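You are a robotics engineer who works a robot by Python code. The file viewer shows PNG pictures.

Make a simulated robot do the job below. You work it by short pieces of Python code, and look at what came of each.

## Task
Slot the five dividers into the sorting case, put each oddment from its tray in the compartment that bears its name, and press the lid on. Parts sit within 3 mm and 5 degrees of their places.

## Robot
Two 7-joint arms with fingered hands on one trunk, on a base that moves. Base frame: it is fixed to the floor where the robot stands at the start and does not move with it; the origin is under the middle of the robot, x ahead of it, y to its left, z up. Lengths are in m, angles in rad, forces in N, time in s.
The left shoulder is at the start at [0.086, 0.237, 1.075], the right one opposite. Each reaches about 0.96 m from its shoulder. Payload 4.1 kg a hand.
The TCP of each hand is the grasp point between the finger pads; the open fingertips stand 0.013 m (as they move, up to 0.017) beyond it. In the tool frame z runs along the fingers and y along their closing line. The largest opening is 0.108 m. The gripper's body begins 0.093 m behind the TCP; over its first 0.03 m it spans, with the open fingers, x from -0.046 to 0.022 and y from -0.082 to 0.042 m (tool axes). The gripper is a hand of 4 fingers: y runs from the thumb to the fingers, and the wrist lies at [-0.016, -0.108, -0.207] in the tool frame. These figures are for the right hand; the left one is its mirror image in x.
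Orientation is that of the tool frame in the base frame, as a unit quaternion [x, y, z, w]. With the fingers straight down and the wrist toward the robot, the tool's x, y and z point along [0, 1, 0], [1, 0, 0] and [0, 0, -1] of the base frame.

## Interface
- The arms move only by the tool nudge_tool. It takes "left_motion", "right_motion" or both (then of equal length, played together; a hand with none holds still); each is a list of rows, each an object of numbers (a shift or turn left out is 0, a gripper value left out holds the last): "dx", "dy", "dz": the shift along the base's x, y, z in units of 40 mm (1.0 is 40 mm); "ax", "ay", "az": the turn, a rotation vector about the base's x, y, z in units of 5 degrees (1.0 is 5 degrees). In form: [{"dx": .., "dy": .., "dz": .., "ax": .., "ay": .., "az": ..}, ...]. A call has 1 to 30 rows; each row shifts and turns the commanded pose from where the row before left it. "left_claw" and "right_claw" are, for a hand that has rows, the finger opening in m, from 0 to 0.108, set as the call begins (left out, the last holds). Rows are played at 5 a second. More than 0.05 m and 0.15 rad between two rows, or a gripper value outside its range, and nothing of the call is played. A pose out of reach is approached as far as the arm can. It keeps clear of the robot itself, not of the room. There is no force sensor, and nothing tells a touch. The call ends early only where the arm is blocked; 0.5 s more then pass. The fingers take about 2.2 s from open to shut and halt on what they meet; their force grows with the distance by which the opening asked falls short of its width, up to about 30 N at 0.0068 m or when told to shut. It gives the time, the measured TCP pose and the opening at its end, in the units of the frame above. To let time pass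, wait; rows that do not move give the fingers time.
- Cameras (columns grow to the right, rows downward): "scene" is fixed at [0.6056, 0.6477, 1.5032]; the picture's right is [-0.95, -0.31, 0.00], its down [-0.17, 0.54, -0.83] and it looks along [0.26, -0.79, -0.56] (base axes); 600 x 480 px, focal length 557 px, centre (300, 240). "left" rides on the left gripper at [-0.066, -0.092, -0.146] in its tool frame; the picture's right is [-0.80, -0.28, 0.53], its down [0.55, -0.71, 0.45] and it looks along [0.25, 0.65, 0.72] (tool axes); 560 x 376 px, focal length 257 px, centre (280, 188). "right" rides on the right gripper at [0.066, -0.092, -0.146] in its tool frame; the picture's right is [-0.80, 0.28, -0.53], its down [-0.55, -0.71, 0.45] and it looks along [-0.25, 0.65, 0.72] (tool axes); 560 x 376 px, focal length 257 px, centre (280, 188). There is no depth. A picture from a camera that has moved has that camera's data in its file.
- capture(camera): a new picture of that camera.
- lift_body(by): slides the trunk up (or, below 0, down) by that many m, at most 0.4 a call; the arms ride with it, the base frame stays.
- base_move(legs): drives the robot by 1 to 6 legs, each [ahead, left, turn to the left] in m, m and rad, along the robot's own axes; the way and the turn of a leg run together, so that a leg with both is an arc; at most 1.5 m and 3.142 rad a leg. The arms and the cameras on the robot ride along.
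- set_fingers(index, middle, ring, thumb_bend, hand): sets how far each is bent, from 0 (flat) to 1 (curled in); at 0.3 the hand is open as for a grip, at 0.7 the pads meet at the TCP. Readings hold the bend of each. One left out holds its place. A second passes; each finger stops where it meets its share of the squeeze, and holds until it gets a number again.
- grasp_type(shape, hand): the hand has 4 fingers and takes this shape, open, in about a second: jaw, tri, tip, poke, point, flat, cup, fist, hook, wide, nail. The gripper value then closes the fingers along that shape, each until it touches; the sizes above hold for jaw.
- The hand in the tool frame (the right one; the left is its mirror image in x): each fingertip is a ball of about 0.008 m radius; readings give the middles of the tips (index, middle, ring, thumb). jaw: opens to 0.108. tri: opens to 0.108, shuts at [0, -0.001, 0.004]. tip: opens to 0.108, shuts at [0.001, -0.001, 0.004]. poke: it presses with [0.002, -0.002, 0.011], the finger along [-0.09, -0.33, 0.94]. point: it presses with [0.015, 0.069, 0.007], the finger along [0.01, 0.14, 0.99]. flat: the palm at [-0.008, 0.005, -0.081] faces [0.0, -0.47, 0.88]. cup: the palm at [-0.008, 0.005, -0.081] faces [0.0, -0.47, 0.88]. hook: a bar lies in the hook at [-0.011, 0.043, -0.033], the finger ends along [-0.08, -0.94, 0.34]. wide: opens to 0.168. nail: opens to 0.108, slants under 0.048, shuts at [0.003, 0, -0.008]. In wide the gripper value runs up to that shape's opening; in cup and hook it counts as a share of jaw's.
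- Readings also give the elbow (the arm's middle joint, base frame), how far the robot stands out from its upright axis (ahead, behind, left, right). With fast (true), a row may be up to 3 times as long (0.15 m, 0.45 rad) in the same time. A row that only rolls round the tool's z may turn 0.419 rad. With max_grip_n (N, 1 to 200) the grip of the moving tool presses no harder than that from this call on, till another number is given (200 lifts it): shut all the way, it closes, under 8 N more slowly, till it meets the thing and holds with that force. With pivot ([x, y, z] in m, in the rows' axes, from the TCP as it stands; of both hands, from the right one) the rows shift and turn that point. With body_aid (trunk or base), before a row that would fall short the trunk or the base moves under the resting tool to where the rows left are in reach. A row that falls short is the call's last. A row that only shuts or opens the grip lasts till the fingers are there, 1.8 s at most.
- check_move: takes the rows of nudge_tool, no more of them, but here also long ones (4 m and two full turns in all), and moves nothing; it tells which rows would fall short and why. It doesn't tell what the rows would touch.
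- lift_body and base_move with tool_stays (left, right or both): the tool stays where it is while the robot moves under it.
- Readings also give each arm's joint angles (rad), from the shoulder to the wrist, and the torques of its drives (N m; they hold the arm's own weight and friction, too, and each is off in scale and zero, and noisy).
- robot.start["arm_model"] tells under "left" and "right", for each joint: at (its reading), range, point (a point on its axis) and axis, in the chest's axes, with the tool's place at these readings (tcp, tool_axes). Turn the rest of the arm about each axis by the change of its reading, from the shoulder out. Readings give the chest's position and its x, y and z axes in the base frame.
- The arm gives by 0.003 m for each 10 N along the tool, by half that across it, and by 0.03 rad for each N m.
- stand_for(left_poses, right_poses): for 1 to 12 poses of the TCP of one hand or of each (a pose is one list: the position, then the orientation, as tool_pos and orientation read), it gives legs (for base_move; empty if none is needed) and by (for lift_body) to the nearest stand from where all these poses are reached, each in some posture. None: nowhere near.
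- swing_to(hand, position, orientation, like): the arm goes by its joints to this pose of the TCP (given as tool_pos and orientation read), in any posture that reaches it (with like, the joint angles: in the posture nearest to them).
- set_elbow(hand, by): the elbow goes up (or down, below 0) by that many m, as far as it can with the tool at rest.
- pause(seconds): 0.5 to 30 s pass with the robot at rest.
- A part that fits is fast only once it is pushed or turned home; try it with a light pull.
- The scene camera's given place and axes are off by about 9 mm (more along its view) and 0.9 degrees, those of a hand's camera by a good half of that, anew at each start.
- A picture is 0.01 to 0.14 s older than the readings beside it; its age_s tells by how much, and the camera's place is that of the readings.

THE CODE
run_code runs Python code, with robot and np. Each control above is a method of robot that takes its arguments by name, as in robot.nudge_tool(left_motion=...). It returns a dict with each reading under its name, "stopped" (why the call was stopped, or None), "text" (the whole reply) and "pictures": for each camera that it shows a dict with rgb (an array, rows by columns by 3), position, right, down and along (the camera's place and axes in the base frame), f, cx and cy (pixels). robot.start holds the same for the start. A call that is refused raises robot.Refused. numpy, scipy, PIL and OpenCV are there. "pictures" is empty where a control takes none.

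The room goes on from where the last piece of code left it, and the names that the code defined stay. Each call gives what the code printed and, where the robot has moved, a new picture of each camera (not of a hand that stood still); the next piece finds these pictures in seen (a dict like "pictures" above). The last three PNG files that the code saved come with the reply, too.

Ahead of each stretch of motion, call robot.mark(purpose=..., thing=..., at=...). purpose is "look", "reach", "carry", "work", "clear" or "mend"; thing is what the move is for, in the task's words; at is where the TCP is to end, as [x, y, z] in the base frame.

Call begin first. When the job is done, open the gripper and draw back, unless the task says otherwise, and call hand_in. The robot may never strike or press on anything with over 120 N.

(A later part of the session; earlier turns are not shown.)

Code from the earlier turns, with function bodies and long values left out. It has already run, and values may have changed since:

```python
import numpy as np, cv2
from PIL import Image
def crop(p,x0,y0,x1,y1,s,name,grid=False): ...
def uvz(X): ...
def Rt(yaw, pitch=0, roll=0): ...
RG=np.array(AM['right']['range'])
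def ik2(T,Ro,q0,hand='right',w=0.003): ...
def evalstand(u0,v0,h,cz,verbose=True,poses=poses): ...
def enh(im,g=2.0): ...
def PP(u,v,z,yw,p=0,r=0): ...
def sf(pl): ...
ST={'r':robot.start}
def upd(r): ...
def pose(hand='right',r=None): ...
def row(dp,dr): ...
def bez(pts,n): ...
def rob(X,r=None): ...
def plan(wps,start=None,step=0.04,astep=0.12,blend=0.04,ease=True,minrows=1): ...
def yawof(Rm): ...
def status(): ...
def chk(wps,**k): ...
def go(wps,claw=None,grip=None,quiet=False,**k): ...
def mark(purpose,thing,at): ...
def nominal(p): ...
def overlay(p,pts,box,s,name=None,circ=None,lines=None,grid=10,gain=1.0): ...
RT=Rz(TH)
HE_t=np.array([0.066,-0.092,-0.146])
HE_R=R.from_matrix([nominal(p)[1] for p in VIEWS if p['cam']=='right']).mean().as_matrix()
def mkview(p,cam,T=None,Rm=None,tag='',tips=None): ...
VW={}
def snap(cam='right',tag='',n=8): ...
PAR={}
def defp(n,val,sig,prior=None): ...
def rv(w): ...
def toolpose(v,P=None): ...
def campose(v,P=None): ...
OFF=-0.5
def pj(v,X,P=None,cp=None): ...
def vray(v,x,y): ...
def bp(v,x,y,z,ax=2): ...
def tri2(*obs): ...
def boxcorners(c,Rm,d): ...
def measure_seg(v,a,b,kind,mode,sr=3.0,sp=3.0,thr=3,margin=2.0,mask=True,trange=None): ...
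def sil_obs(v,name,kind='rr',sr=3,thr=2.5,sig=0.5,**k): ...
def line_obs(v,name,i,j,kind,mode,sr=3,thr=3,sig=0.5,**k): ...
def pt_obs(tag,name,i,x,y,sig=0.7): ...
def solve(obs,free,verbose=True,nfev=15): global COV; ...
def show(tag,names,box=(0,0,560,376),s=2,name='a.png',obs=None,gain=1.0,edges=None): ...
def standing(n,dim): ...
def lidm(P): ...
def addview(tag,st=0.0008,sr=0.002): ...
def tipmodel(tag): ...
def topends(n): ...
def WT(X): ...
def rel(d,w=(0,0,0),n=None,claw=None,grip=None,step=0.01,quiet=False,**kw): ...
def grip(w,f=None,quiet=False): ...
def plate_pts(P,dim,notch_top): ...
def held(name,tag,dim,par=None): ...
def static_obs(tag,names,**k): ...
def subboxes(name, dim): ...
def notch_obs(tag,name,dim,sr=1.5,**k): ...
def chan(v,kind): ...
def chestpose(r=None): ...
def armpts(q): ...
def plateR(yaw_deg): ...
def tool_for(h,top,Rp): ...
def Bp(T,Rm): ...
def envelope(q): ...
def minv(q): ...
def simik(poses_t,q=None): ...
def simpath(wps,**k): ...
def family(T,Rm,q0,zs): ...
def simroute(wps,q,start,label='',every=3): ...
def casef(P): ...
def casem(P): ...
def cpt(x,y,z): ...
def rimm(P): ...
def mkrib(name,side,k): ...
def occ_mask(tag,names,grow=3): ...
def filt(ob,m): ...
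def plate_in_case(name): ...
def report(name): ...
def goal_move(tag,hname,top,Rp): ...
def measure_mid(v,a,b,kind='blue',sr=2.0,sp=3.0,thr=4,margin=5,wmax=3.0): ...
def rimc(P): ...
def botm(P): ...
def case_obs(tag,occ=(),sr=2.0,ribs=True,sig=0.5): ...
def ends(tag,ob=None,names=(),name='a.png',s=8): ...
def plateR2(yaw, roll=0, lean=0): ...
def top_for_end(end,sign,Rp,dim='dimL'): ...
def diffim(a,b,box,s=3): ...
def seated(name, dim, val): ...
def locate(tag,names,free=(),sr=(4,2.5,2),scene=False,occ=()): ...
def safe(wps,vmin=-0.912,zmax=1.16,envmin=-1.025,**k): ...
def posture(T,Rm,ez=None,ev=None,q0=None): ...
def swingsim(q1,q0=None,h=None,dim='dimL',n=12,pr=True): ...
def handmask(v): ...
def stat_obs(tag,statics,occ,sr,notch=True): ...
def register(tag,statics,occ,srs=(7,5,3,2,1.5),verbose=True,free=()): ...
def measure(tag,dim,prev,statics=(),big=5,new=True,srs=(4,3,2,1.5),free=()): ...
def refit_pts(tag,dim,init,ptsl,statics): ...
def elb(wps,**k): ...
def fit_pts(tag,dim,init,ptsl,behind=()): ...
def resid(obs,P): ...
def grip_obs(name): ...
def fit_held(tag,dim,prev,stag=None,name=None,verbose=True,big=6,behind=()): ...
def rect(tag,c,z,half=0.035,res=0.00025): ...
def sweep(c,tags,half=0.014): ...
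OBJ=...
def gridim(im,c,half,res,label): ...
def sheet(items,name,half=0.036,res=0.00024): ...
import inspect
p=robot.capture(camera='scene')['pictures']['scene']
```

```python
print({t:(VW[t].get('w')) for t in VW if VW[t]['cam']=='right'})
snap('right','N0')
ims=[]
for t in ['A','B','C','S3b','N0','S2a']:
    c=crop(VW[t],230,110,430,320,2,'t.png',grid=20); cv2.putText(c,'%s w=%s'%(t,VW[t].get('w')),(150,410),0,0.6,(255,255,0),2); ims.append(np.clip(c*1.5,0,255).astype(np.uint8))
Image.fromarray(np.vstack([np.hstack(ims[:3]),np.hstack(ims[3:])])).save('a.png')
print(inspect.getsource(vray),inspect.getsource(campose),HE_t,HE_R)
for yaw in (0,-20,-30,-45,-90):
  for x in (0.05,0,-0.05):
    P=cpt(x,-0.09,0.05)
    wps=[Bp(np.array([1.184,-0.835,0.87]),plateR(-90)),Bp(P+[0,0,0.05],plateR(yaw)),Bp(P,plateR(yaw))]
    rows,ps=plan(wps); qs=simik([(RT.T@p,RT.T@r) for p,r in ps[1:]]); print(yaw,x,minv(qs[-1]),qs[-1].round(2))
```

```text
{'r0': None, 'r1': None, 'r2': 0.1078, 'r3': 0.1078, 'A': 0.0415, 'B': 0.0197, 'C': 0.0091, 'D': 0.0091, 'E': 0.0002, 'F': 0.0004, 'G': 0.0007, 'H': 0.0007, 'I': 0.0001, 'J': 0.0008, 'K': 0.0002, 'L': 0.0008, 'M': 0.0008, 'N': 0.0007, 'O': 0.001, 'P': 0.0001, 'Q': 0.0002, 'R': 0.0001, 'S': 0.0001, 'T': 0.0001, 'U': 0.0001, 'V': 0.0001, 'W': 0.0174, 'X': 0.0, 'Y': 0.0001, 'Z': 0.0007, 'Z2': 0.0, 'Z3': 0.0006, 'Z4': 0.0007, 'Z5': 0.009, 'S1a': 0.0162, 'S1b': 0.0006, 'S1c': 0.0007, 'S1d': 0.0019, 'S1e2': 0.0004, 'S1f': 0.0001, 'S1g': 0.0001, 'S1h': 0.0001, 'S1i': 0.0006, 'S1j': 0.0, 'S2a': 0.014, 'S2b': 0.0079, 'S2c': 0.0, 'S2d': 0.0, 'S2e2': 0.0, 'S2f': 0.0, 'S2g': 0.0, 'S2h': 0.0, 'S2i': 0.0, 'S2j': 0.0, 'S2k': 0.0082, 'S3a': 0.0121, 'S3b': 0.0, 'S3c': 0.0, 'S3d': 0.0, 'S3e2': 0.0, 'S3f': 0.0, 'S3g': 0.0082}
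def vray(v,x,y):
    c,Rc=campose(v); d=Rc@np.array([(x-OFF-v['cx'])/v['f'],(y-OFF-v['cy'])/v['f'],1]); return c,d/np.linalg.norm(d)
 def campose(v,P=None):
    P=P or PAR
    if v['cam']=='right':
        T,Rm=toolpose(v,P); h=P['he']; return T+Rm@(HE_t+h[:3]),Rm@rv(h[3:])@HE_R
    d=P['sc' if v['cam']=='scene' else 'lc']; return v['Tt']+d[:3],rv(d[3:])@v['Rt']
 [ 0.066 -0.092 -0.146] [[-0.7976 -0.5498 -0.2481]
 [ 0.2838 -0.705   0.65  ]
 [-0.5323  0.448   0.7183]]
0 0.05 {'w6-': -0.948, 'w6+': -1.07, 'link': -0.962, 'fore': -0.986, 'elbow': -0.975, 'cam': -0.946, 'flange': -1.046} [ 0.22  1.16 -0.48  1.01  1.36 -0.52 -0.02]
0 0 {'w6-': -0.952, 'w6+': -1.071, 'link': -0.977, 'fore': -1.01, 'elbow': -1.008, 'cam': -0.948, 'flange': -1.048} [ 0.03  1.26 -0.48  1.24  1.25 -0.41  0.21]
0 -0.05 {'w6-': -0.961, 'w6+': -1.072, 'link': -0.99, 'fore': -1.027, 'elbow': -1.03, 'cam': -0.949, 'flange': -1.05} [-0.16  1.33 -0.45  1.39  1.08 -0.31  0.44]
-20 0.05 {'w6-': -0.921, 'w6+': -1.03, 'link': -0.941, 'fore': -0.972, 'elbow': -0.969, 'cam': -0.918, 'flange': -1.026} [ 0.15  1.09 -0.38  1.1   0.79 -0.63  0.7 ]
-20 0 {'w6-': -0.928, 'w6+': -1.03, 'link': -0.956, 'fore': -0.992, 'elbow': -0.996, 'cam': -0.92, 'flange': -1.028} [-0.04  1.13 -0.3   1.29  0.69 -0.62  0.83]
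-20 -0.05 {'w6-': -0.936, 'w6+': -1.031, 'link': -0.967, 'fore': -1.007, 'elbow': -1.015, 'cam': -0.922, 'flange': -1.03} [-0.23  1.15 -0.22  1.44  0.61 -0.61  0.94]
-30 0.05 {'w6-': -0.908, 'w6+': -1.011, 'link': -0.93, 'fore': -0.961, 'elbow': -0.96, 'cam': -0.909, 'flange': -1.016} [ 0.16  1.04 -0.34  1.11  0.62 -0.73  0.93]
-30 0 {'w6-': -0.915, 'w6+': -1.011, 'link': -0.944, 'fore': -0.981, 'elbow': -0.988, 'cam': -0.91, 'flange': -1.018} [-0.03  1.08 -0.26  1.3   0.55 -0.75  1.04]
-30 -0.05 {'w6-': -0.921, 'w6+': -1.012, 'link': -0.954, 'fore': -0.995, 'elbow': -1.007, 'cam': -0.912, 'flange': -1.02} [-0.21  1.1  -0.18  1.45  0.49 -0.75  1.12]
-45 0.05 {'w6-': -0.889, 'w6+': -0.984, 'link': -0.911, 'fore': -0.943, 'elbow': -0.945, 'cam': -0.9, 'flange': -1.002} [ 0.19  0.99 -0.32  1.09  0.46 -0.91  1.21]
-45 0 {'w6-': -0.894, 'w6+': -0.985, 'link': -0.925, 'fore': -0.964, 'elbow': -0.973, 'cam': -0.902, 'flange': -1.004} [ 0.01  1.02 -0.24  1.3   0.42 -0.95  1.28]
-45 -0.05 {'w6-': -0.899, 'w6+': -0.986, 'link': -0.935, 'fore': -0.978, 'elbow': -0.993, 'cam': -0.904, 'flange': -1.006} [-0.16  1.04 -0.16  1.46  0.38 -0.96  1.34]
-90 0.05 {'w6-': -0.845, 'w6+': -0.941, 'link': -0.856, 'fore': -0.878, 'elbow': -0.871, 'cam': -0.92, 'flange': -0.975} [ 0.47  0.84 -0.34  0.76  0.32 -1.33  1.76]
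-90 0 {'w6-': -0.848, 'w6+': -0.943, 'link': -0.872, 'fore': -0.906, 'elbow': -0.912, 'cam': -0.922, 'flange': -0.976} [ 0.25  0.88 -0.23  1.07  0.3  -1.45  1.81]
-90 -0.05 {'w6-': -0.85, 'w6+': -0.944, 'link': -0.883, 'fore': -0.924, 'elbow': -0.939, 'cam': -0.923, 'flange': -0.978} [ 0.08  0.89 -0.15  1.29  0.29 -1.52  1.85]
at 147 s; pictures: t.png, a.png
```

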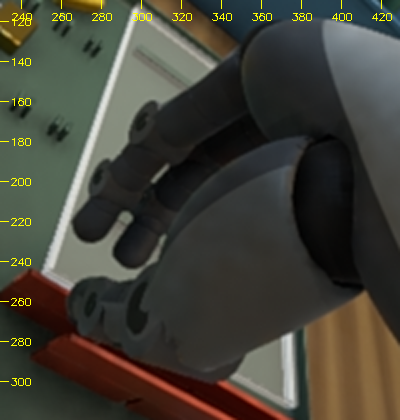

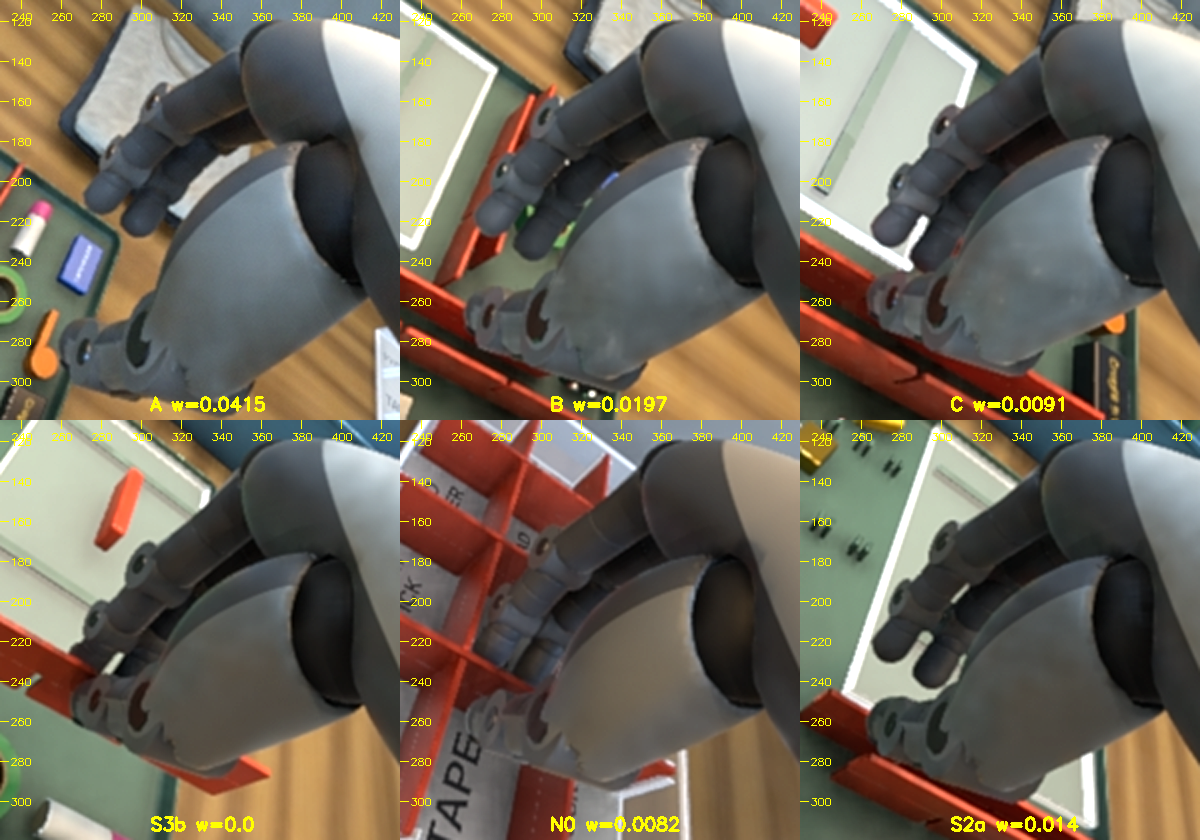

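```python
def toolray(x,y):
    h=PAR['he']; c=HE_t+h[:3]; Rc=rv(h[3:])@HE_R; d=Rc@np.array([(x-OFF-280)/257.,(y-OFF-188)/257.,1]); return c,d/np.linalg.norm(d)
def onx(x,y,X):
    c,d=toolray(x,y); return c+d*(X-c[0])/d[0]
def tpj(X):
    h=PAR['he']; c=HE_t+h[:3]; Rc=rv(h[3:])@HE_R; Y=(np.asarray(X)-c)@Rc; return np.stack([280+OFF+257*Y[...,0]/Y[...,2],188+OFF+257*Y[...,1]/Y[...,2]],-1)
D_={'A':[(284,187),(305,161),(272,284),(299,279)],'B':[(280.5,195),(301,168),(273,267),(298,269)],'C':[(279,201),(302,172),(276,259),(299,260)],'S3b':[(277,209),(299,182),(277,250),(298,251)]}
for t,L in D_.items():
    print(t,VW[t]['w'],'tips',(VW[t]['tips'][[0,3]]*1000).round(1).tolist(), tpj(VW[t]['tips'][[0,3]]).round(0).tolist())
    for xi,xt in ((0.016,0.006),(0.018,0.009),(0.020,0.012)):
        print('   ',xi,[ (onx(*L[0],xi)*1000).round(0).tolist(),(onx(*L[1],xi)*1000).round(0).tolist()],xt,[(onx(*L[2],xt)*1000).round(0).tolist(),(onx(*L[3],xt)*1000).round(0).tolist()])
```

```text
A 0.0415 tips [[9.2, 27.2, 3.9], [-1.4, -30.1, 3.2]] [[280.0, 208.0], [269.0, 283.0]]
    0.016 [[16.0, 40.0, -5.0], [16.0, 53.0, -28.0]] 0.006 [[6.0, -38.0, -17.0], [6.0, -40.0, -44.0]]
    0.018 [[18.0, 35.0, -11.0], [18.0, 48.0, -33.0]] 0.009 [[9.0, -40.0, -23.0], [9.0, -43.0, -49.0]]
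    0.02 [[20.0, 30.0, -16.0], [20.0, 42.0, -37.0]] 0.012 [[12.0, -43.0, -30.0], [12.0, -45.0, -54.0]]
B 0.0197 tips [[10.3, 16.8, 4.1], [0.2, -18.0, 2.6]] [[275.0, 218.0], [273.0, 265.0]]
    0.016 [[16.0, 32.0, -5.0], [16.0, 47.0, -25.0]] 0.006 [[6.0, -26.0, -11.0], [6.0, -34.0, -41.0]]
    0.018 [[18.0, 27.0, -10.0], [18.0, 42.0, -30.0]] 0.009 [[9.0, -29.0, -18.0], [9.0, -37.0, -46.0]]
    0.02 [[20.0, 22.0, -16.0], [20.0, 37.0, -35.0]] 0.012 [[12.0, -32.0, -24.0], [12.0, -40.0, -51.0]]
C 0.0091 tips [[9.0, 12.1, 3.7], [-0.2, -12.6, 3.0]] [[275.0, 224.0], [276.0, 259.0]]
    0.016 [[16.0, 24.0, -6.0], [16.0, 40.0, -29.0]] 0.006 [[6.0, -20.0, -12.0], [6.0, -29.0, -40.0]]
    0.018 [[18.0, 20.0, -12.0], [18.0, 35.0, -34.0]] 0.009 [[9.0, -24.0, -18.0], [9.0, -32.0, -45.0]]
    0.02 [[20.0, 16.0, -17.0], [20.0, 30.0, -38.0]] 0.012 [[12.0, -27.0, -25.0], [12.0, -35.0, -50.0]]
S3b 0.0 tips [[8.4, 5.7, 5.1], [1.2, -7.8, 2.4]] [[272.0, 232.0], [276.0, 251.0]]
    0.016 [[16.0, 16.0, -8.0], [16.0, 29.0, -30.0]] 0.006 [[6.0, -13.0, -9.0], [6.0, -22.0, -36.0]]
    0.018 [[18.0, 11.0, -14.0], [18.0, 24.0, -34.0]] 0.009 [[9.0, -17.0, -15.0], [9.0, -26.0, -41.0]]
    0.02 [[20.0, 7.0, -19.0], [20.0, 20.0, -39.0]] 0.012 [[12.0, -20.0, -22.0], [12.0, -29.0, -47.0]]
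at 147 s; pictures: none, as the robot has not moved
```

```python
from scipy.optimize import least_squares
def rim_pts(tag,us,z=0.775):
    v=VW[tag]; out=[]; hm=handmask(v)
    for u in us:
        v0=-0.436+(u-0.95)*0.058; vs=np.arange(v0+0.012,v0-0.014,-0.0002); X=np.c_[np.full_like(vs,u),vs,np.full_like(vs,z)]; uv=pj(v,X).astype(np.float32)
        if uv.min()<2 or uv[:,0].max()>v['rgb'].shape[1]-3 or uv[:,1].max()>v['rgb'].shape[0]-3: continue
        if hm is not None and hm[uv[:,1].astype(int),uv[:,0].astype(int)].any(): continue
        c=cv2.remap(v['rgb'].astype(np.float32),uv[None,:,0],uv[None,:,1],cv2.INTER_LINEAR)[0]; g=c[:,0]-c[:,1]
        lo,hi=g[:15].mean(),g[-15:].mean()
        if hi-lo<15: continue
        k=np.argmax(g>(lo+hi)/2); out.append(uv[k])
    return np.array(out)
RP={t:rim_pts(t,np.arange(0.84,1.10,0.008)) for t in ['A','B','C','D','F','S3b','S3a','S2a','S2e2','X','W','r1']}
print({t:len(p) for t,p in RP.items()})
def res(p,det=False):
    o={}
    for t,P in RP.items():
        if len(P): X=np.array([bp(VW[t],x,y,p[2]) for x,y in P]); o[t]=(X[:,1]-(p[0]+p[1]*(X[:,0]-0.95)))*1000
    return o if det else np.concatenate(list(o.values()))
s=least_squares(res,[-0.436,0.058,0.775],loss='soft_l1',f_scale=0.5,x_scale=[1e-3,1e-2,1e-3]); print(s.x,np.degrees(s.x[1]),{t:(np.median(r).round(1),campose(VW[t])[0].round(2).tolist()) for t,r in res(s.x,True).items()})
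zr=s.x[2]
sheet([('rim',(0.95,-0.425),zr,['S3b','C','A','S2e2']),('rim',(1.095,-0.405),zr,['H','A','r1','G']),('dice',(0.86,-0.42),zr,['S2e2','S2d','S1a','S1b']),('balm',(1.10,-0.35),zr,['S3a','S3b','H','A'])],'a.png')
```

```text
{'A': 10, 'B': 4, 'C': 10, 'D': 10, 'F': 4, 'S3b': 0, 'S3a': 0, 'S2a': 0, 'S2e2': 0, 'X': 7, 'W': 6, 'r1': 19}
[-0.436   0.0572  0.776 ] 3.27666859420513 {'A': (np.float64(-0.0), [0.86, -0.28, 1.12]), 'B': (np.float64(-0.1), [0.81, -0.23, 1.03]), 'C': (np.float64(-0.4), [0.82, -0.2, 0.96]), 'D': (np.float64(-0.1), [0.82, -0.2, 0.94]), 'F': (np.float64(0.3), [0.82, -0.2, 1.02]), 'X': (np.float64(1.1), [0.79, -0.23, 1.0]), 'W': (np.float64(0.0), [0.79, -0.23, 0.97]), 'r1': (np.float64(0.0), [0.93, -0.36, 1.32])}
at 147 s; pictures: a.png
```

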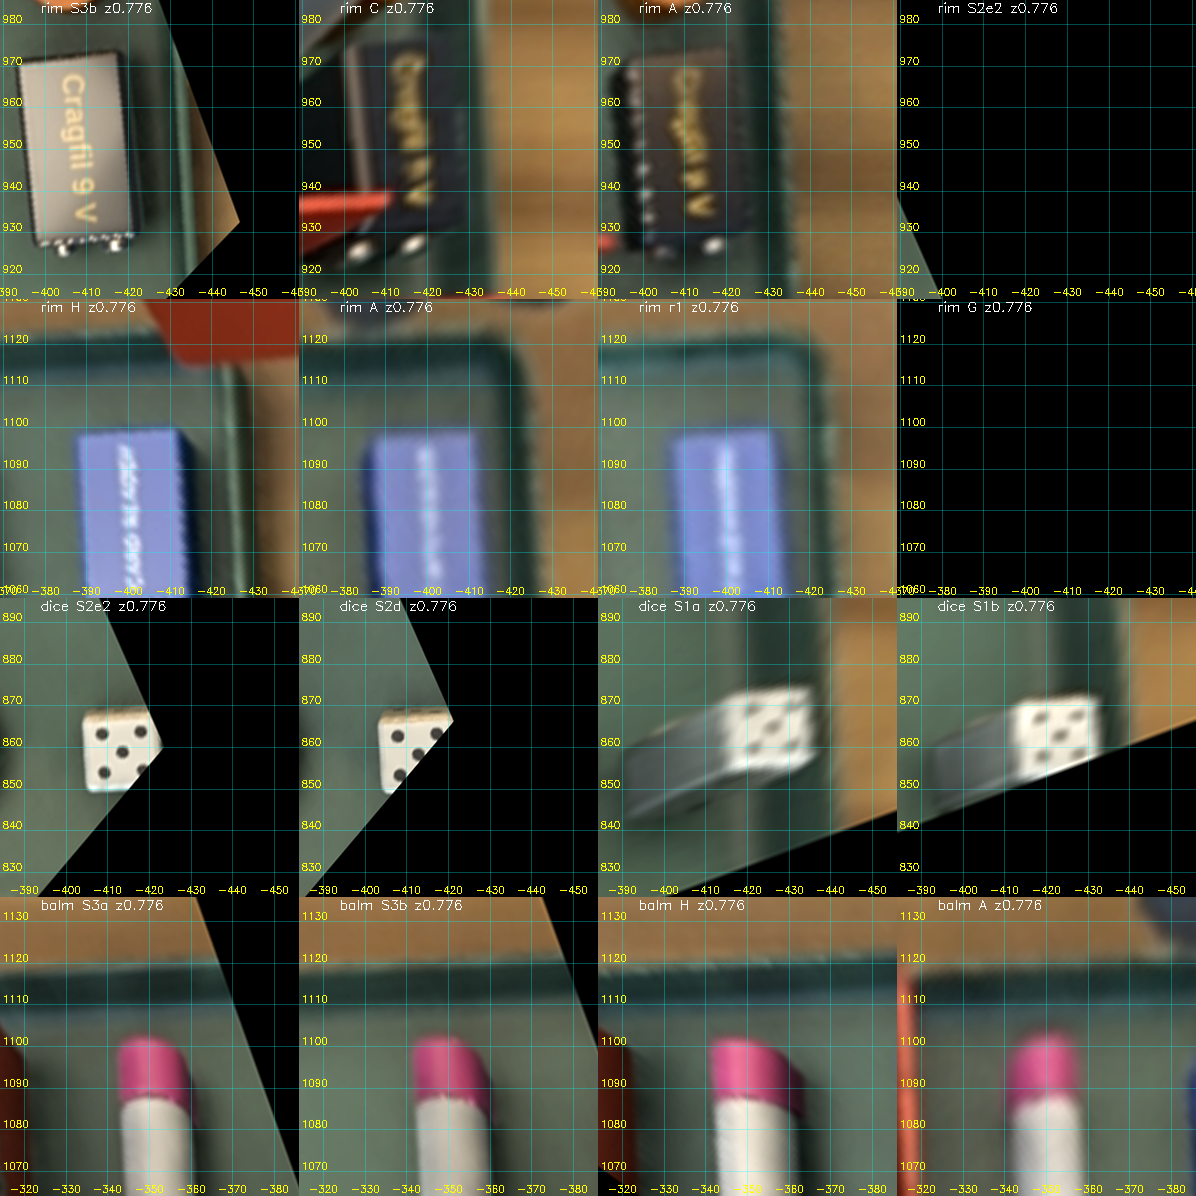

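```python
def WP(u,v,z,yaw,pitch=0,roll=0): return (RT@np.array([u,v,z],float),Rt(yaw,pitch,roll))
CELL={'cell':(50,90),'usb':(50,30),'reader':(50,-30),'plug':(50,-90),'tape':(0,90),'measure':(0,30),'thread':(0,-30),'balm':(0,-90),'padlock':(-50,90),'compass':(-50,30),'whistle':(-50,-30),'dice':(-50,-90)}
def cellc(n,z=0.0):
    x,y=CELL[n]; x=np.sign(x)*50.7 if x else 0; y=np.sign(y)*(90.7 if abs(y)>60 else 30); p=cpt(x/1000,y/1000,0); return np.array([p[0],p[1],z])
for n in CELL: print(n,cellc(n).round(4)[:2],end='; ')
print()
T,Rm=pose(); t=uvz(T)
w1=[(RT@(t+[0,0,0.075]),Rm),WP(1.16,-0.58,0.885,-10),WP(1.085,-0.37,0.865,80),WP(1.0775,-0.3505,0.815,93)]
print(safe(w1),elb(w1)); chk(w1)
q=simroute(w1+[WP(1.0775,-0.3505,0.779,93)],None,pose(),'to balm')
c=cellc('balm')
for zz in (0.88,0.92,0.96):
    w2=[WP(1.0775,-0.3505,0.84,93),WP(1.15,-0.56,zz,10),WP(c[0],c[1]+0.05,0.87,-25),WP(c[0],c[1],0.84,-25)]
    q2=simroute(w2,q,WP(1.0775,-0.3505,0.779,93),'to cell %.2f'%zz)
for n in ['DB','DF','DR','DM','DL']: print(n,np.round(PAR[n],4) if n in PAR else None)
```

```text
cell [ 1.2298 -0.8013]; usb [ 1.2318 -0.862 ]; reader [ 1.2338 -0.9219]; plug [ 1.2358 -0.9826]; tape [ 1.1791 -0.803 ]; measure [ 1.1811 -0.8636]; thread [ 1.1831 -0.9236]; balm [ 1.1851 -0.9843]; padlock [ 1.1285 -0.8047]; compass [ 1.1305 -0.8653]; whistle [ 1.1325 -0.9253]; dice [ 1.1345 -0.986 ]; 
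  sim elbow vmin -0.841 zmax 1.15 zmin 1.04 env -0.916 end [ 0.96 -0.75  1.15] [ 0.78  0.86 -1.28  1.79  1.24 -0.65 -0.33] OK
True (31, np.float64(-0.841), np.float64(1.15), [0.96, -0.75, 1.15], np.float64(0.14))
31 every row is in reach
to balm end q [ 0.76  0.81 -1.3   1.7   1.25 -0.61 -0.39] elbow end [ 0.96 -0.74  1.13] elbow vmin -0.841 zmin 1.04 zmax 1.15 env -0.916 margin 0.14 j6 err 0.000
to cell 0.88 end q [-0.04  1.26 -0.45  1.37  0.66 -0.63  1.12] elbow end [ 0.77 -0.94  1.18] elbow vmin -0.944 zmin 1.11 zmax 1.19 env -1.024 margin 0.49 j4 err 0.000
to cell 0.92 end q [-0.02  1.29 -0.5   1.37  0.66 -0.6   1.16] elbow end [ 0.77 -0.94  1.19] elbow vmin -0.946 zmin 1.13 zmax 1.20 env -1.024 margin 0.42 j4 err 0.000
to cell 0.96 end q [-0.01  1.31 -0.55  1.37  0.65 -0.58  1.2 ] elbow end [ 0.77 -0.94  1.2 ] elbow vmin -0.949 zmin 1.13 zmax 1.22 env -1.024 margin 0.35 j4 err 0.000
DB [ 0.0249  0.0002 -0.0018  0.0002  0.0098 -0.0006]
DF [-0.0251 -0.0002 -0.0019 -0.0009  0.0082 -0.    ]
DR [ 0.     -0.06   -0.0011 -1.5707  0.0096 -0.    ]
DM [ 0.     -0.0001 -0.0016 -1.5704  0.0048 -0.0005]
DL [ 0.      0.0596 -0.0017 -1.5706 -0.0033 -0.0002]
at 147 s; pictures: scene
```

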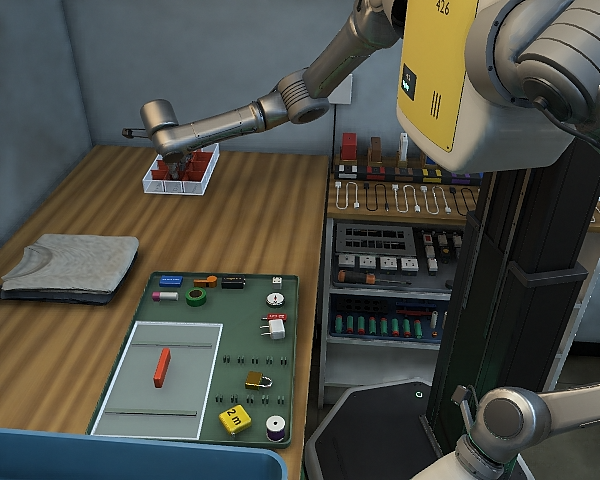

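```python
sheet([('plug',(0.850,-0.283),0.784,['B','W','X','S2e2']),('plug',(0.850,-0.283),0.7755,['B','W','S2a','S2e2']),('padlock',(0.86,-0.148),0.776,['B','F','S1b','S1a']),('measure',(0.878,-0.08),0.780,['S1a','S1b','F','S2a'])],'a.png')
crop(VW['S1b'],0,0,560,376,2,'b.png',grid=40); crop(VW['S2e2'],0,0,560,376,2,'c.png',grid=40)
```

```text
at 147 s; pictures: a.png, b.png, c.png
```

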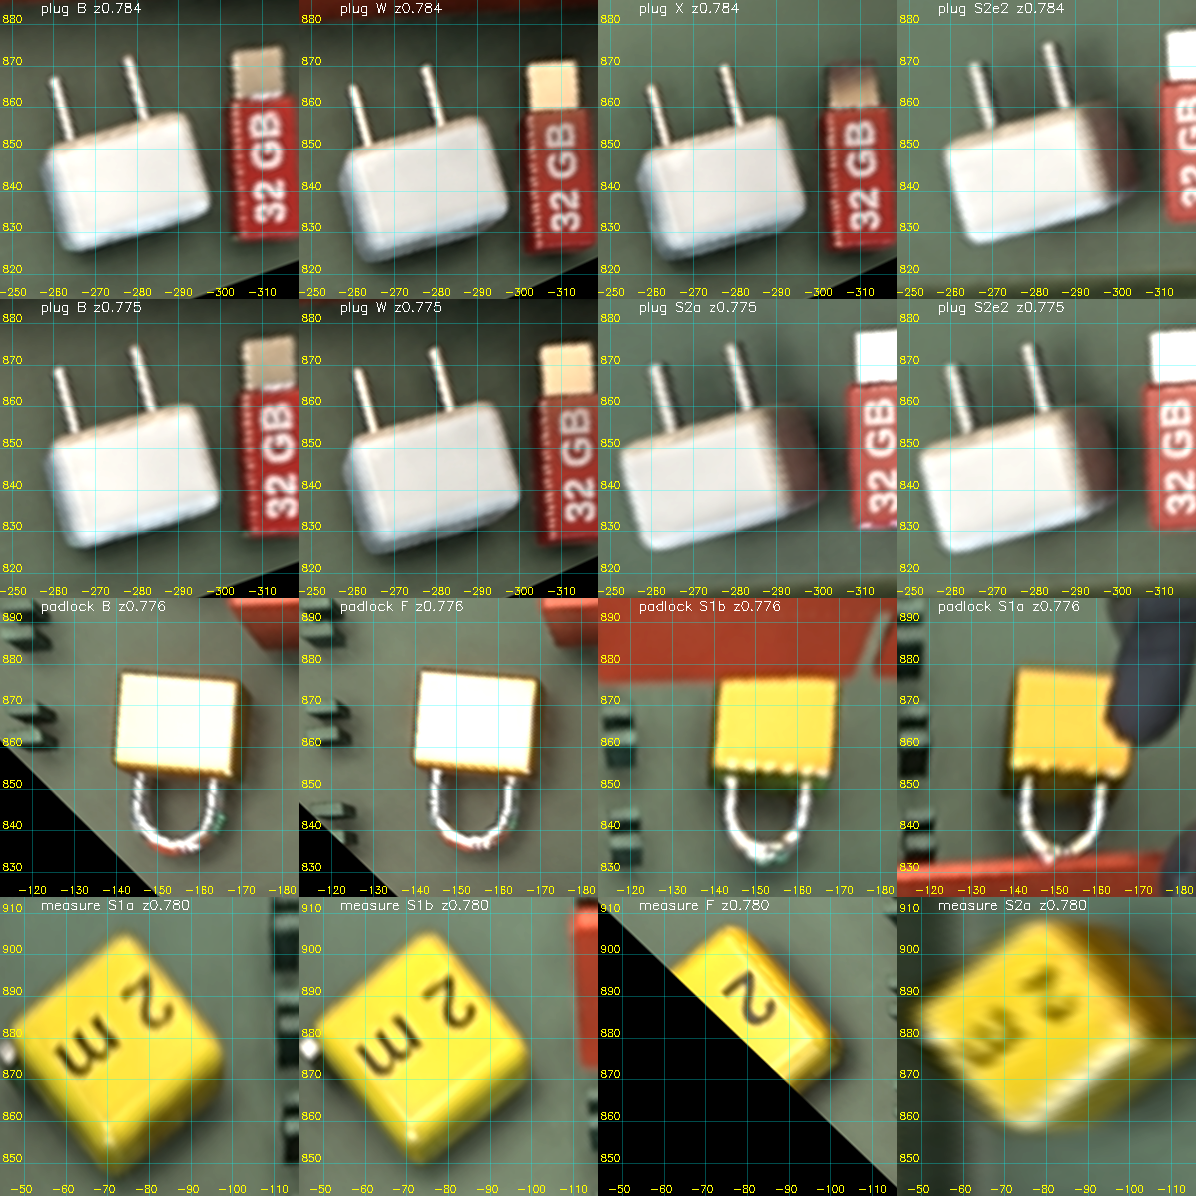

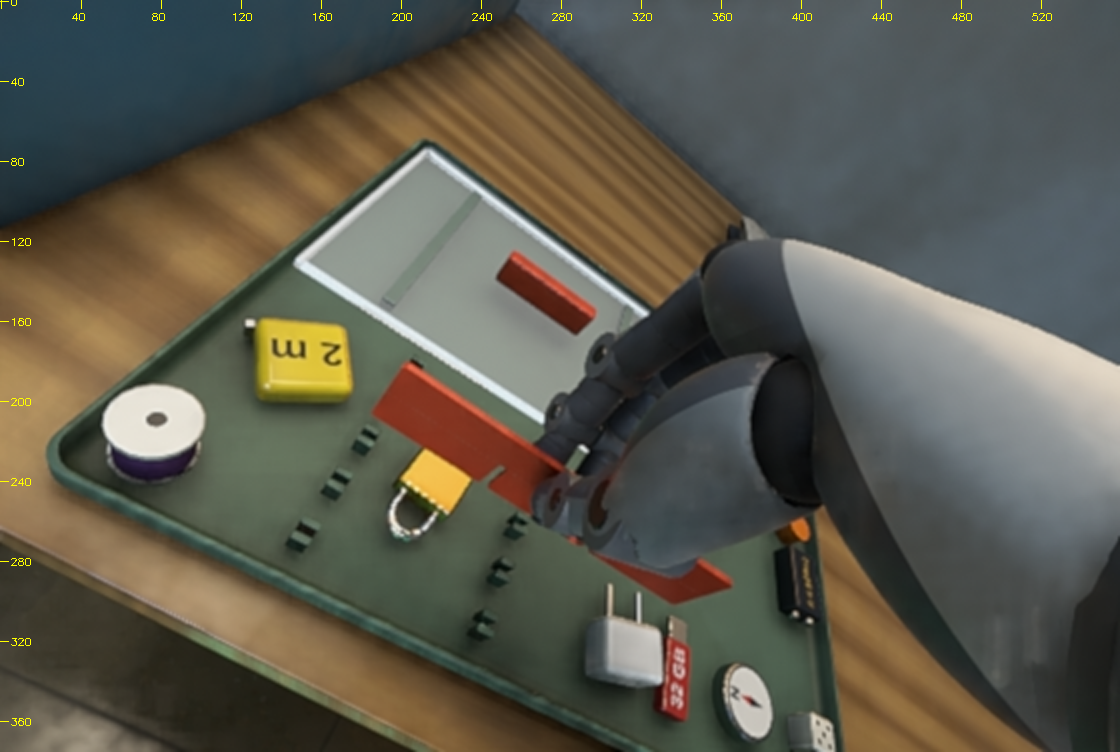

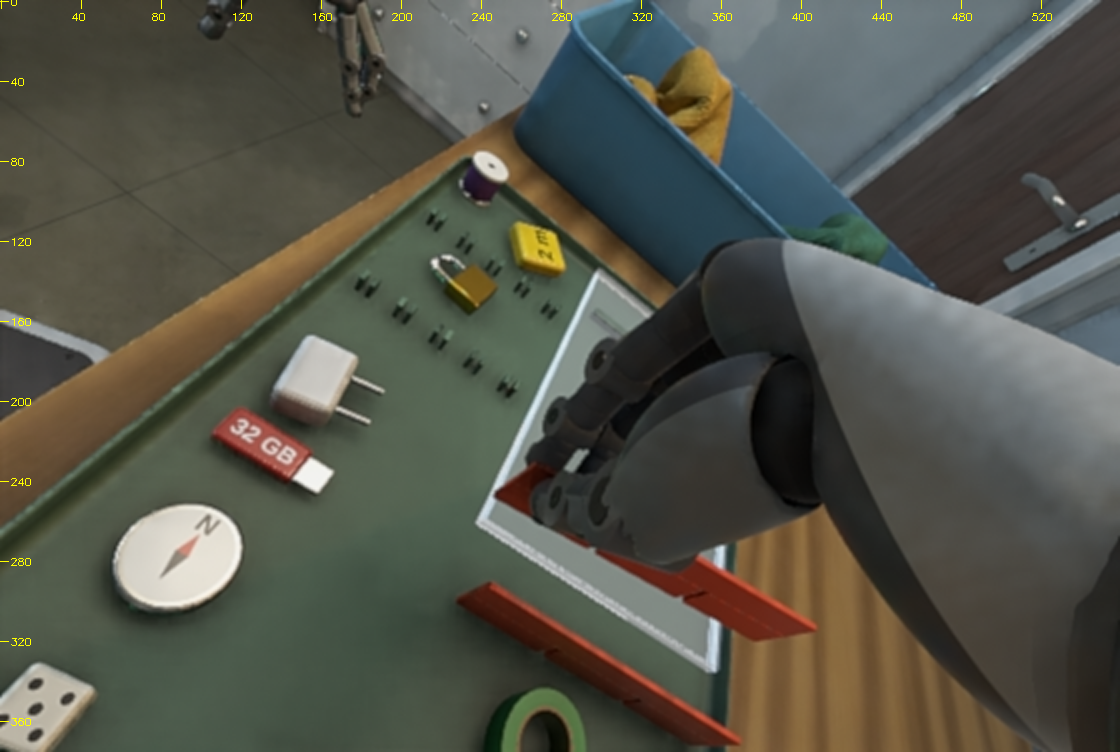

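```python
def simelbow(q,dz):
    q=np.array(q,float); T,Ro,P,A=armpts(q); z0=P[3][2]
    for it in range(400):
        t,r,P_,A_=armpts(q); e=z0+dz-P_[3][2]
        if abs(e)<0.002: break
        J=np.vstack([np.cross(A_,t-P_).T,A_.T]); n=np.linalg.svd(J)[2][-1]
        g=(armpts(q+n*1e-3)[2][3][2]-P_[3][2])/1e-3
        q2=simik([(T,Ro)],q+n*0.02*np.sign(g*e))[0]
        if (q2<RG[:,0]).any() or (q2>RG[:,1]).any(): break
        q=q2
    return q
def sim(wps,q,start):
    rows,ps=plan(wps,start=start); qs=simik([(RT.T@p,RT.T@r) for p,r in ps[1:]],q)
    E=np.array([armpts(x)[2][3] for x in qs]); mg=np.array([np.minimum(x-RG[:,0],RG[:,1]-x) for x in qs]); mv=min(min(minv(x).values()) for x in qs[::2])
    err=np.linalg.norm(armpts(qs[-1])[0]-RT.T@wps[-1][0]); out=E[E[:,1]<-0.85]
    return qs[-1],dict(n=len(rows),E=E[-1].round(2).tolist(),vmin=round(E[:,1].min(),3),zo=round(out[:,2].max(),2) if len(out) else 0,zmin=round(E[:,2].min(),2),env=round(mv,3),mg=round(mg.min(),2),j=int(mg.min(0).argmin()+1),err=round(err,3))
def fmt(d): return ' '.join('%s=%s'%(k,v) for k,v in d.items())
q0=np.array(ST['r']['right_joint angles'])
for dz in (0,-0.05,-0.10,-0.15):
    q=simroute(w1+[WP(1.0775,-0.3505,0.779,93)],simelbow(q0,dz),pose(),'to balm dz%.2f'%dz)
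    c=cellc('balm'); w2=[WP(1.0775,-0.3505,0.84,93),WP(1.15,-0.56,0.88,10),WP(c[0],c[1]+0.05,0.87,-25),WP(c[0],c[1],0.815,-25)]
    q2,d=sim(w2,q,WP(1.0775,-0.3505,0.779,93)); print('   ',fmt(d))
for dz in (-0.05,-0.1,-0.15,-0.2): qq=simelbow(q2,dz); print(armpts(qq)[2][3].round(2),qq.round(2),minv(qq))
```

```text
to balm dz0.00 end q [ 0.76  0.81 -1.3   1.7   1.25 -0.61 -0.39] elbow end [ 0.96 -0.74  1.13] elbow vmin -0.841 zmin 1.04 zmax 1.15 env -0.916 margin 0.14 j6 err 0.000
    n=27 E=[0.77, -0.93, 1.16] vmin=-0.943 zo=1.19 zmin=1.11 env=-1.024 mg=0.49 j=4 err=0.0
to balm dz-0.05 end q [ 0.44  0.59 -0.76  1.68  1.09 -1.04 -0.62] elbow end [ 0.88 -0.72  1.03] elbow vmin -0.766 zmin 0.97 zmax 1.04 env -0.841 margin 0.21 j6 err 0.000
    n=27 E=[0.75, -0.86, 1.05] vmin=-0.863 zo=1.05 zmin=0.99 env=-1.024 mg=0.51 j=4 err=0.0
to balm dz-0.10 end q [ 0.33  0.38 -0.48  1.65  0.94 -1.28 -0.77] elbow end [ 0.83 -0.67  0.98] elbow vmin -0.691 zmin 0.94 zmax 0.99 env -0.818 margin 0.32 j6 err 0.000
    n=27 E=[0.77, -0.8, 1.01] vmin=-0.804 zo=0 zmin=0.95 env=-1.025 mg=0.52 j=4 err=0.0
to balm dz-0.15 end q [ 0.33  0.38 -0.48  1.65  0.94 -1.28 -0.77] elbow end [ 0.83 -0.67  0.98] elbow vmin -0.691 zmin 0.94 zmax 0.99 env -0.818 margin 0.32 j6 err 0.000
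    n=27 E=[0.77, -0.8, 1.01] vmin=-0.804 zo=0 zmin=0.95 env=-1.025 mg=0.52 j=4 err=0.0
[ 0.82 -0.74  1.  ] [ 0.27  0.46  0.79  1.22  0.16 -1.1  -0.05] {'w6-': -0.915, 'w6+': -1.023, 'link': -0.872, 'fore': -0.848, 'elbow': -0.814, 'cam': -0.916, 'flange': -1.024}
[ 0.82 -0.74  1.  ] [ 0.27  0.46  0.79  1.22  0.16 -1.1  -0.05] {'w6-': -0.915, 'w6+': -1.023, 'link': -0.872, 'fore': -0.848, 'elbow': -0.814, 'cam': -0.916, 'flange': -1.024}
[ 0.82 -0.74  1.  ] [ 0.27  0.46  0.79  1.22  0.16 -1.1  -0.05] {'w6-': -0.915, 'w6+': -1.023, 'link': -0.872, 'fore': -0.848, 'elbow': -0.814, 'cam': -0.916, 'flange': -1.024}
[ 0.82 -0.74  1.  ] [ 0.27  0.46  0.79  1.22  0.16 -1.1  -0.05] {'w6-': -0.915, 'w6+': -1.023, 'link': -0.872, 'fore': -0.848, 'elbow': -0.814, 'cam': -0.916, 'flange': -1.024}
at 147 s; pictures: none, as the robot has not moved
```

```python
SEQ=[('balm',(1.0775,-0.3505,0.779),93,-25),('tape',(1.0135,-0.354,0.781),0,-30),('whistle',(1.015,-0.397,0.78),93,2),('cell',(0.95,-0.409,0.781),5,-88),('reader',(1.077,-0.401,0.779),3,-88),
('thread',(0.817,-0.057,0.792),20,-45),('measure',(0.879,-0.074,0.781),40,2),('padlock',(0.866,-0.154,0.779),86,2),('plug',(0.843,-0.277,0.785),15,-88),('dice',(0.859,-0.413,0.783),3,-60),('compass',(0.857,-0.364,0.779),30,-30),('usb',(0.85,-0.314,0.779),93,2)]
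def to_tray(t,yaw0,g,yaw,hov=0.04,zv=0.88,fy=0.5):
    a=np.array([t[0],t[1],t[2]+0.055]); b=np.array([g[0],g[1],g[2]+hov+0.04])
    m=np.array([0.5*(a[0]+b[0])+0.03,-0.58,zv]) if True else None
    f=(a[1]-m[1])/(a[1]-b[1])
    return [WP(*a,yaw0),WP(*m,yaw0+(yaw-yaw0)*min(0.75,f*fy*2)),WP(*b,yaw),WP(g[0],g[1],g[2]+hov,yaw)]
def to_case(g,yaw0,c,yaw,zh=0.835,zv=0.89,fy=0.5):
    a=np.array([g[0],g[1],g[2]+0.06]); b=np.array([c[0],c[1],zh+0.035]); m=np.array([0.5*(a[0]+b[0])+0.03,-0.58,zv]); f=(a[1]-m[1])/(a[1]-b[1])
    return [WP(*a,yaw0),WP(*m,yaw0+(yaw-yaw0)*min(0.85,f*fy*2)),WP(*b,yaw),WP(c[0],c[1],zh,yaw)]
def simall(q,seq,t,y0,**k):
    for n,g,yg,yc in seq:
        w=to_tray(t,y0,g,yg)+[WP(*g,yg)]; q,d=sim(w,q,WP(*t,y0)); print('%-8s'%n,fmt(d))
        c=cellc(n); w=to_case(g,yg,c,yc,**k)+[WP(c[0],c[1],0.812,yc)]; q,d=sim(w,q,WP(*g,yg)); print('     -> ',fmt(d))
        t=np.array([c[0],c[1],0.812]); y0=yc
    return q
qe=simall(simelbow(q0,-0.05),SEQ,uvz(pose()[0]),-90.8)
```

```text
balm     n=33 E=[0.87, -0.71, 1.02] vmin=-0.781 zo=0 zmin=0.97 env=-0.856 mg=0.25 j=6 err=0.0
     ->  n=23 E=[0.75, -0.87, 1.06] vmin=-0.891 zo=1.08 zmin=1.03 env=-1.024 mg=0.59 j=4 err=0.0
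tape     n=22 E=[0.71, -0.64, 0.94] vmin=-0.881 zo=1.07 zmin=0.94 env=-1.024 mg=0.36 j=6 err=0.0
     ->  n=18 E=[0.74, -0.8, 1.0] vmin=-0.814 zo=0 zmin=0.94 env=-0.889 mg=0.4 j=6 err=0.0
whistle  n=24 E=[0.84, -0.78, 1.03] vmin=-0.854 zo=1.06 zmin=1.0 env=-0.929 mg=0.41 j=4 err=0.0
     ->  n=19 E=[0.69, -0.92, 1.1] vmin=-0.939 zo=1.14 zmin=1.04 env=-1.017 mg=0.43 j=4 err=0.0
cell     n=20 E=[0.65, -0.71, 0.94] vmin=-0.933 zo=1.12 zmin=0.94 env=-1.016 mg=0.25 j=4 err=0.0
     ->  n=19 E=[0.87, -0.68, 1.01] vmin=-0.704 zo=0 zmin=0.94 env=-0.795 mg=0.2 j=6 err=0.0
reader   n=19 E=[0.74, -0.66, 0.94] vmin=-0.689 zo=0 zmin=0.94 env=-0.795 mg=0.23 j=6 err=0.0
     ->  n=20 E=[0.89, -0.74, 1.04] vmin=-0.744 zo=0 zmin=0.94 env=-0.915 mg=0.34 j=6 err=0.0
thread   n=30 E=[0.69, -0.44, 0.96] vmin=-0.743 zo=0 zmin=0.93 env=-0.915 mg=0.09 j=2 err=0.0
     ->  n=29 E=[0.76, -0.83, 1.02] vmin=-0.841 zo=0 zmin=0.93 env=-0.944 mg=0.11 j=2 err=0.0
measure  n=28 E=[0.75, -0.49, 0.96] vmin=-0.84 zo=0 zmin=0.94 env=-0.944 mg=0.28 j=2 err=0.0
     ->  n=27 E=[0.74, -0.9, 1.09] vmin=-0.919 zo=1.12 zmin=0.94 env=-0.992 mg=0.23 j=4 err=0.0
padlock  n=25 E=[0.81, -0.6, 0.97] vmin=-0.921 zo=1.12 zmin=0.97 env=-0.995 mg=0.21 j=4 err=0.0
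     ->  n=23 E=[0.69, -0.9, 1.08] vmin=-0.921 zo=1.11 zmin=0.97 env=-0.995 mg=0.16 j=4 err=0.0
plug     n=21 E=[0.64, -0.63, 0.93] vmin=-0.916 zo=1.1 zmin=0.93 env=-0.991 mg=0.15 j=4 err=0.0
     ->  n=26 E=[0.91, -0.76, 1.07] vmin=-0.772 zo=0 zmin=0.93 env=-0.976 mg=0.24 j=6 err=0.0
dice     n=24 E=[0.57, -0.71, 0.95] vmin=-0.771 zo=0 zmin=0.94 env=-0.976 mg=0.19 j=4 err=0.0
     ->  n=22 E=[0.74, -0.83, 1.02] vmin=-0.84 zo=0 zmin=0.95 env=-0.994 mg=0.18 j=4 err=0.0
compass  n=23 E=[0.61, -0.72, 0.95] vmin=-0.839 zo=0 zmin=0.94 env=-0.994 mg=0.14 j=4 err=0.0
     ->  n=20 E=[0.69, -0.84, 1.01] vmin=-0.856 zo=1.03 zmin=0.95 env=-0.931 mg=0.14 j=4 err=0.0
usb      n=24 E=[0.77, -0.75, 0.98] vmin=-0.878 zo=1.05 zmin=0.98 env=-0.953 mg=0.11 j=4 err=0.0
     ->  n=22 E=[0.79, -0.87, 1.09] vmin=-0.913 zo=1.12 zmin=0.98 env=-0.988 mg=0.18 j=4 err=0.0
at 147 s; pictures: none, as the robot has not moved
```

```python
T,Rm=pose(); t=uvz(T)
mark('clear','dividers',RT@(t+[0,0,0.065]))
go([(RT@(t+[0,0,0.065]),Rm)],claw=0.014,step=0.025)
g=np.array([1.0775,-0.3505,0.779])
mark('reach','lip balm',RT@g)
upd(robot.set_elbow(hand='right',by=-0.05)); status()
w=[WP(1.16,-0.58,0.885,-5),WP(1.082,-0.365,0.865,85),WP(g[0],g[1],0.818,93)]
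if safe(w) and chk(w):
    go(w,claw=0.028); snap('right','b1')
    sheet([('balm',(1.0775,-0.3505),0.7747,['b1','S3a','S3b','H'])],'a.png')
```

```text
t 148.1 uvz [ 1.1836 -0.8333  0.8593] yaw -90.77 tilt [-3.89  0.72 -0.02] w 0.0155 q [0.269, 0.773, -0.286, 1.459, 0.166, -1.868, 1.998] elbow [ 0.84 -0.8   1.05] chest z 1.3107
  tips [[0.0087, 0.0147, 0.0037], [-0.0085, 0.0157, 0.0039], [-0.0269, -0.0075, -0.0598], [-0.0006, -0.0155, 0.0031]] bend [0.65, 0.65, 0.95, 0.64] tq [13.7, 16.05, 6.07, 4.68, -1.73, -0.46, 0.05]
  err mm [0.2 1.9 0.4] deg [ 0.11 -0.01  0.11]
t 149.2 uvz [ 1.1834 -0.8335  0.8597] yaw -90.77 tilt [-3.89  0.72 -0.02] w 0.0155 q [0.286, 0.534, 0.021, 1.384, -0.192, -1.838, 1.714] elbow [ 0.84 -0.74  1.  ] chest z 1.31
  tips [[0.0087, 0.0147, 0.0037], [-0.0085, 0.0157, 0.0039], [-0.0269, -0.0075, -0.0598], [-0.0006, -0.0155, 0.0031]] bend [0.65, 0.65, 0.95, 0.64] tq [14.54, 14.04, 3.51, 6.91, -1.84, -0.19, 0.03]
  sim elbow vmin -0.804 zmax 1.08 zmin 0.99 env -0.879 end [ 0.91 -0.74  1.07] [ 0.54  0.72 -0.89  1.78  1.15 -0.96 -0.47] OK
29 every row is in reach
t 155.4 uvz [ 1.0772 -0.3496  0.8185] yaw 92.94 tilt [0.23 0.03 0.  ] w 0.0286 q [0.536, 0.721, -0.876, 1.799, 1.138, -0.974, -0.463] elbow [ 0.91 -0.74  1.07] chest z 1.3098
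  tips [[0.0095, 0.0209, 0.0041], [-0.0088, 0.0221, 0.0037], [-0.0269, -0.0075, -0.0598], [-0.0009, -0.0218, 0.0027]] bend [0.6, 0.6, 0.95, 0.59] tq [17.0, 8.28, 8.65, 5.42, -0.67, 0.6, 0.03]
  err mm [-0.3  0.9  0.5] deg [-0.23  0.02 -0.06]
at 155 s; pictures: scene, right, a.png
```

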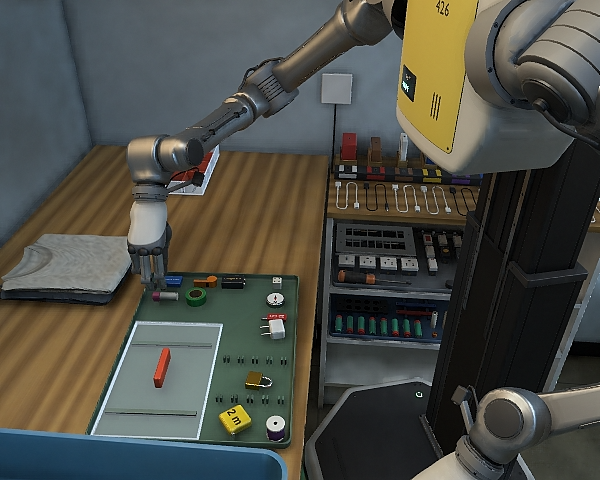

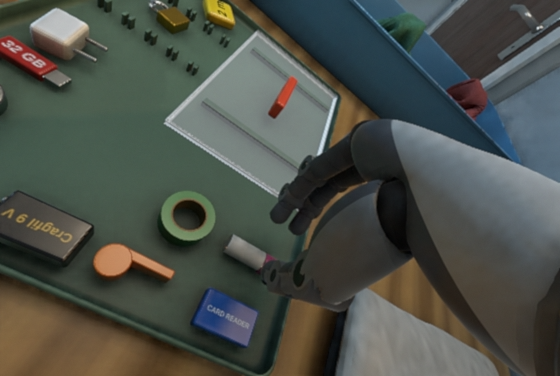

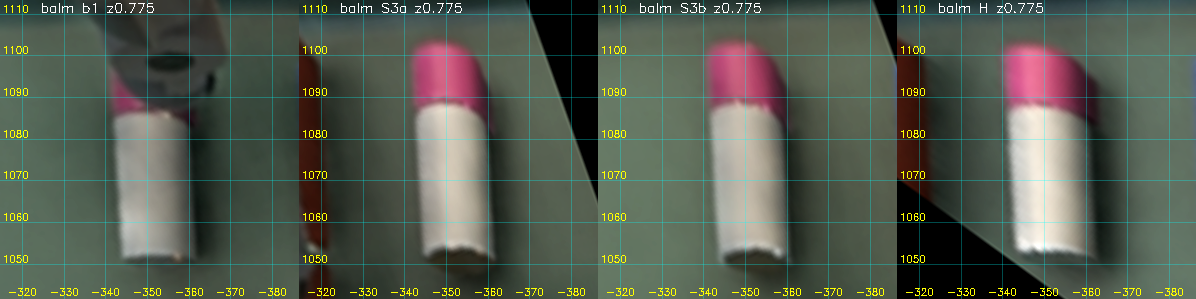

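```python
g=np.array([1.0745,-0.3515,0.7787])
go([WP(*g,93.2)],step=0.015)
grip(0,7); snap('right','b2')
crop(VW['b2'],180,150,380,330,4,'a.png',grid=20);
```

```text
t 156.9 uvz [ 1.0757 -0.3529  0.7797] yaw 93.30 tilt [-0.11 -0.02  0.  ] w 0.0286 q [0.51, 0.686, -0.901, 1.714, 1.136, -0.915, -0.541] elbow [ 0.9  -0.73  1.05] chest z 1.3098
  tips [[0.0095, 0.0209, 0.0041], [-0.0088, 0.0221, 0.0037], [-0.0269, -0.0075, -0.0598], [-0.0009, -0.0218, 0.0027]] bend [0.6, 0.6, 0.95, 0.59] tq [16.92, 8.76, 7.67, 5.89, -0.64, 0.54, 0.05]
  err mm [ 1.2 -1.4  1. ] deg [ 0.11 -0.01  0.1 ]
t 158.3 uvz [ 1.0755 -0.3524  0.78  ] yaw 93.18 tilt [-0.1  -0.13  0.  ] w 0.0122 q [0.51, 0.684, -0.902, 1.716, 1.134, -0.915, -0.539] elbow [ 0.9  -0.73  1.05] chest z 1.3098
  tips [[0.0083, 0.0126, 0.0036], [-0.0096, 0.0122, 0.0043], [-0.0275, -0.0083, -0.063], [0.0003, -0.0141, 0.0025]] bend [0.66, 0.67, 0.97, 0.65] tq [16.45, 8.31, 7.7, 5.09, -0.52, 0.42, 0.0]
at 158 s; pictures: scene, right, a.png
```

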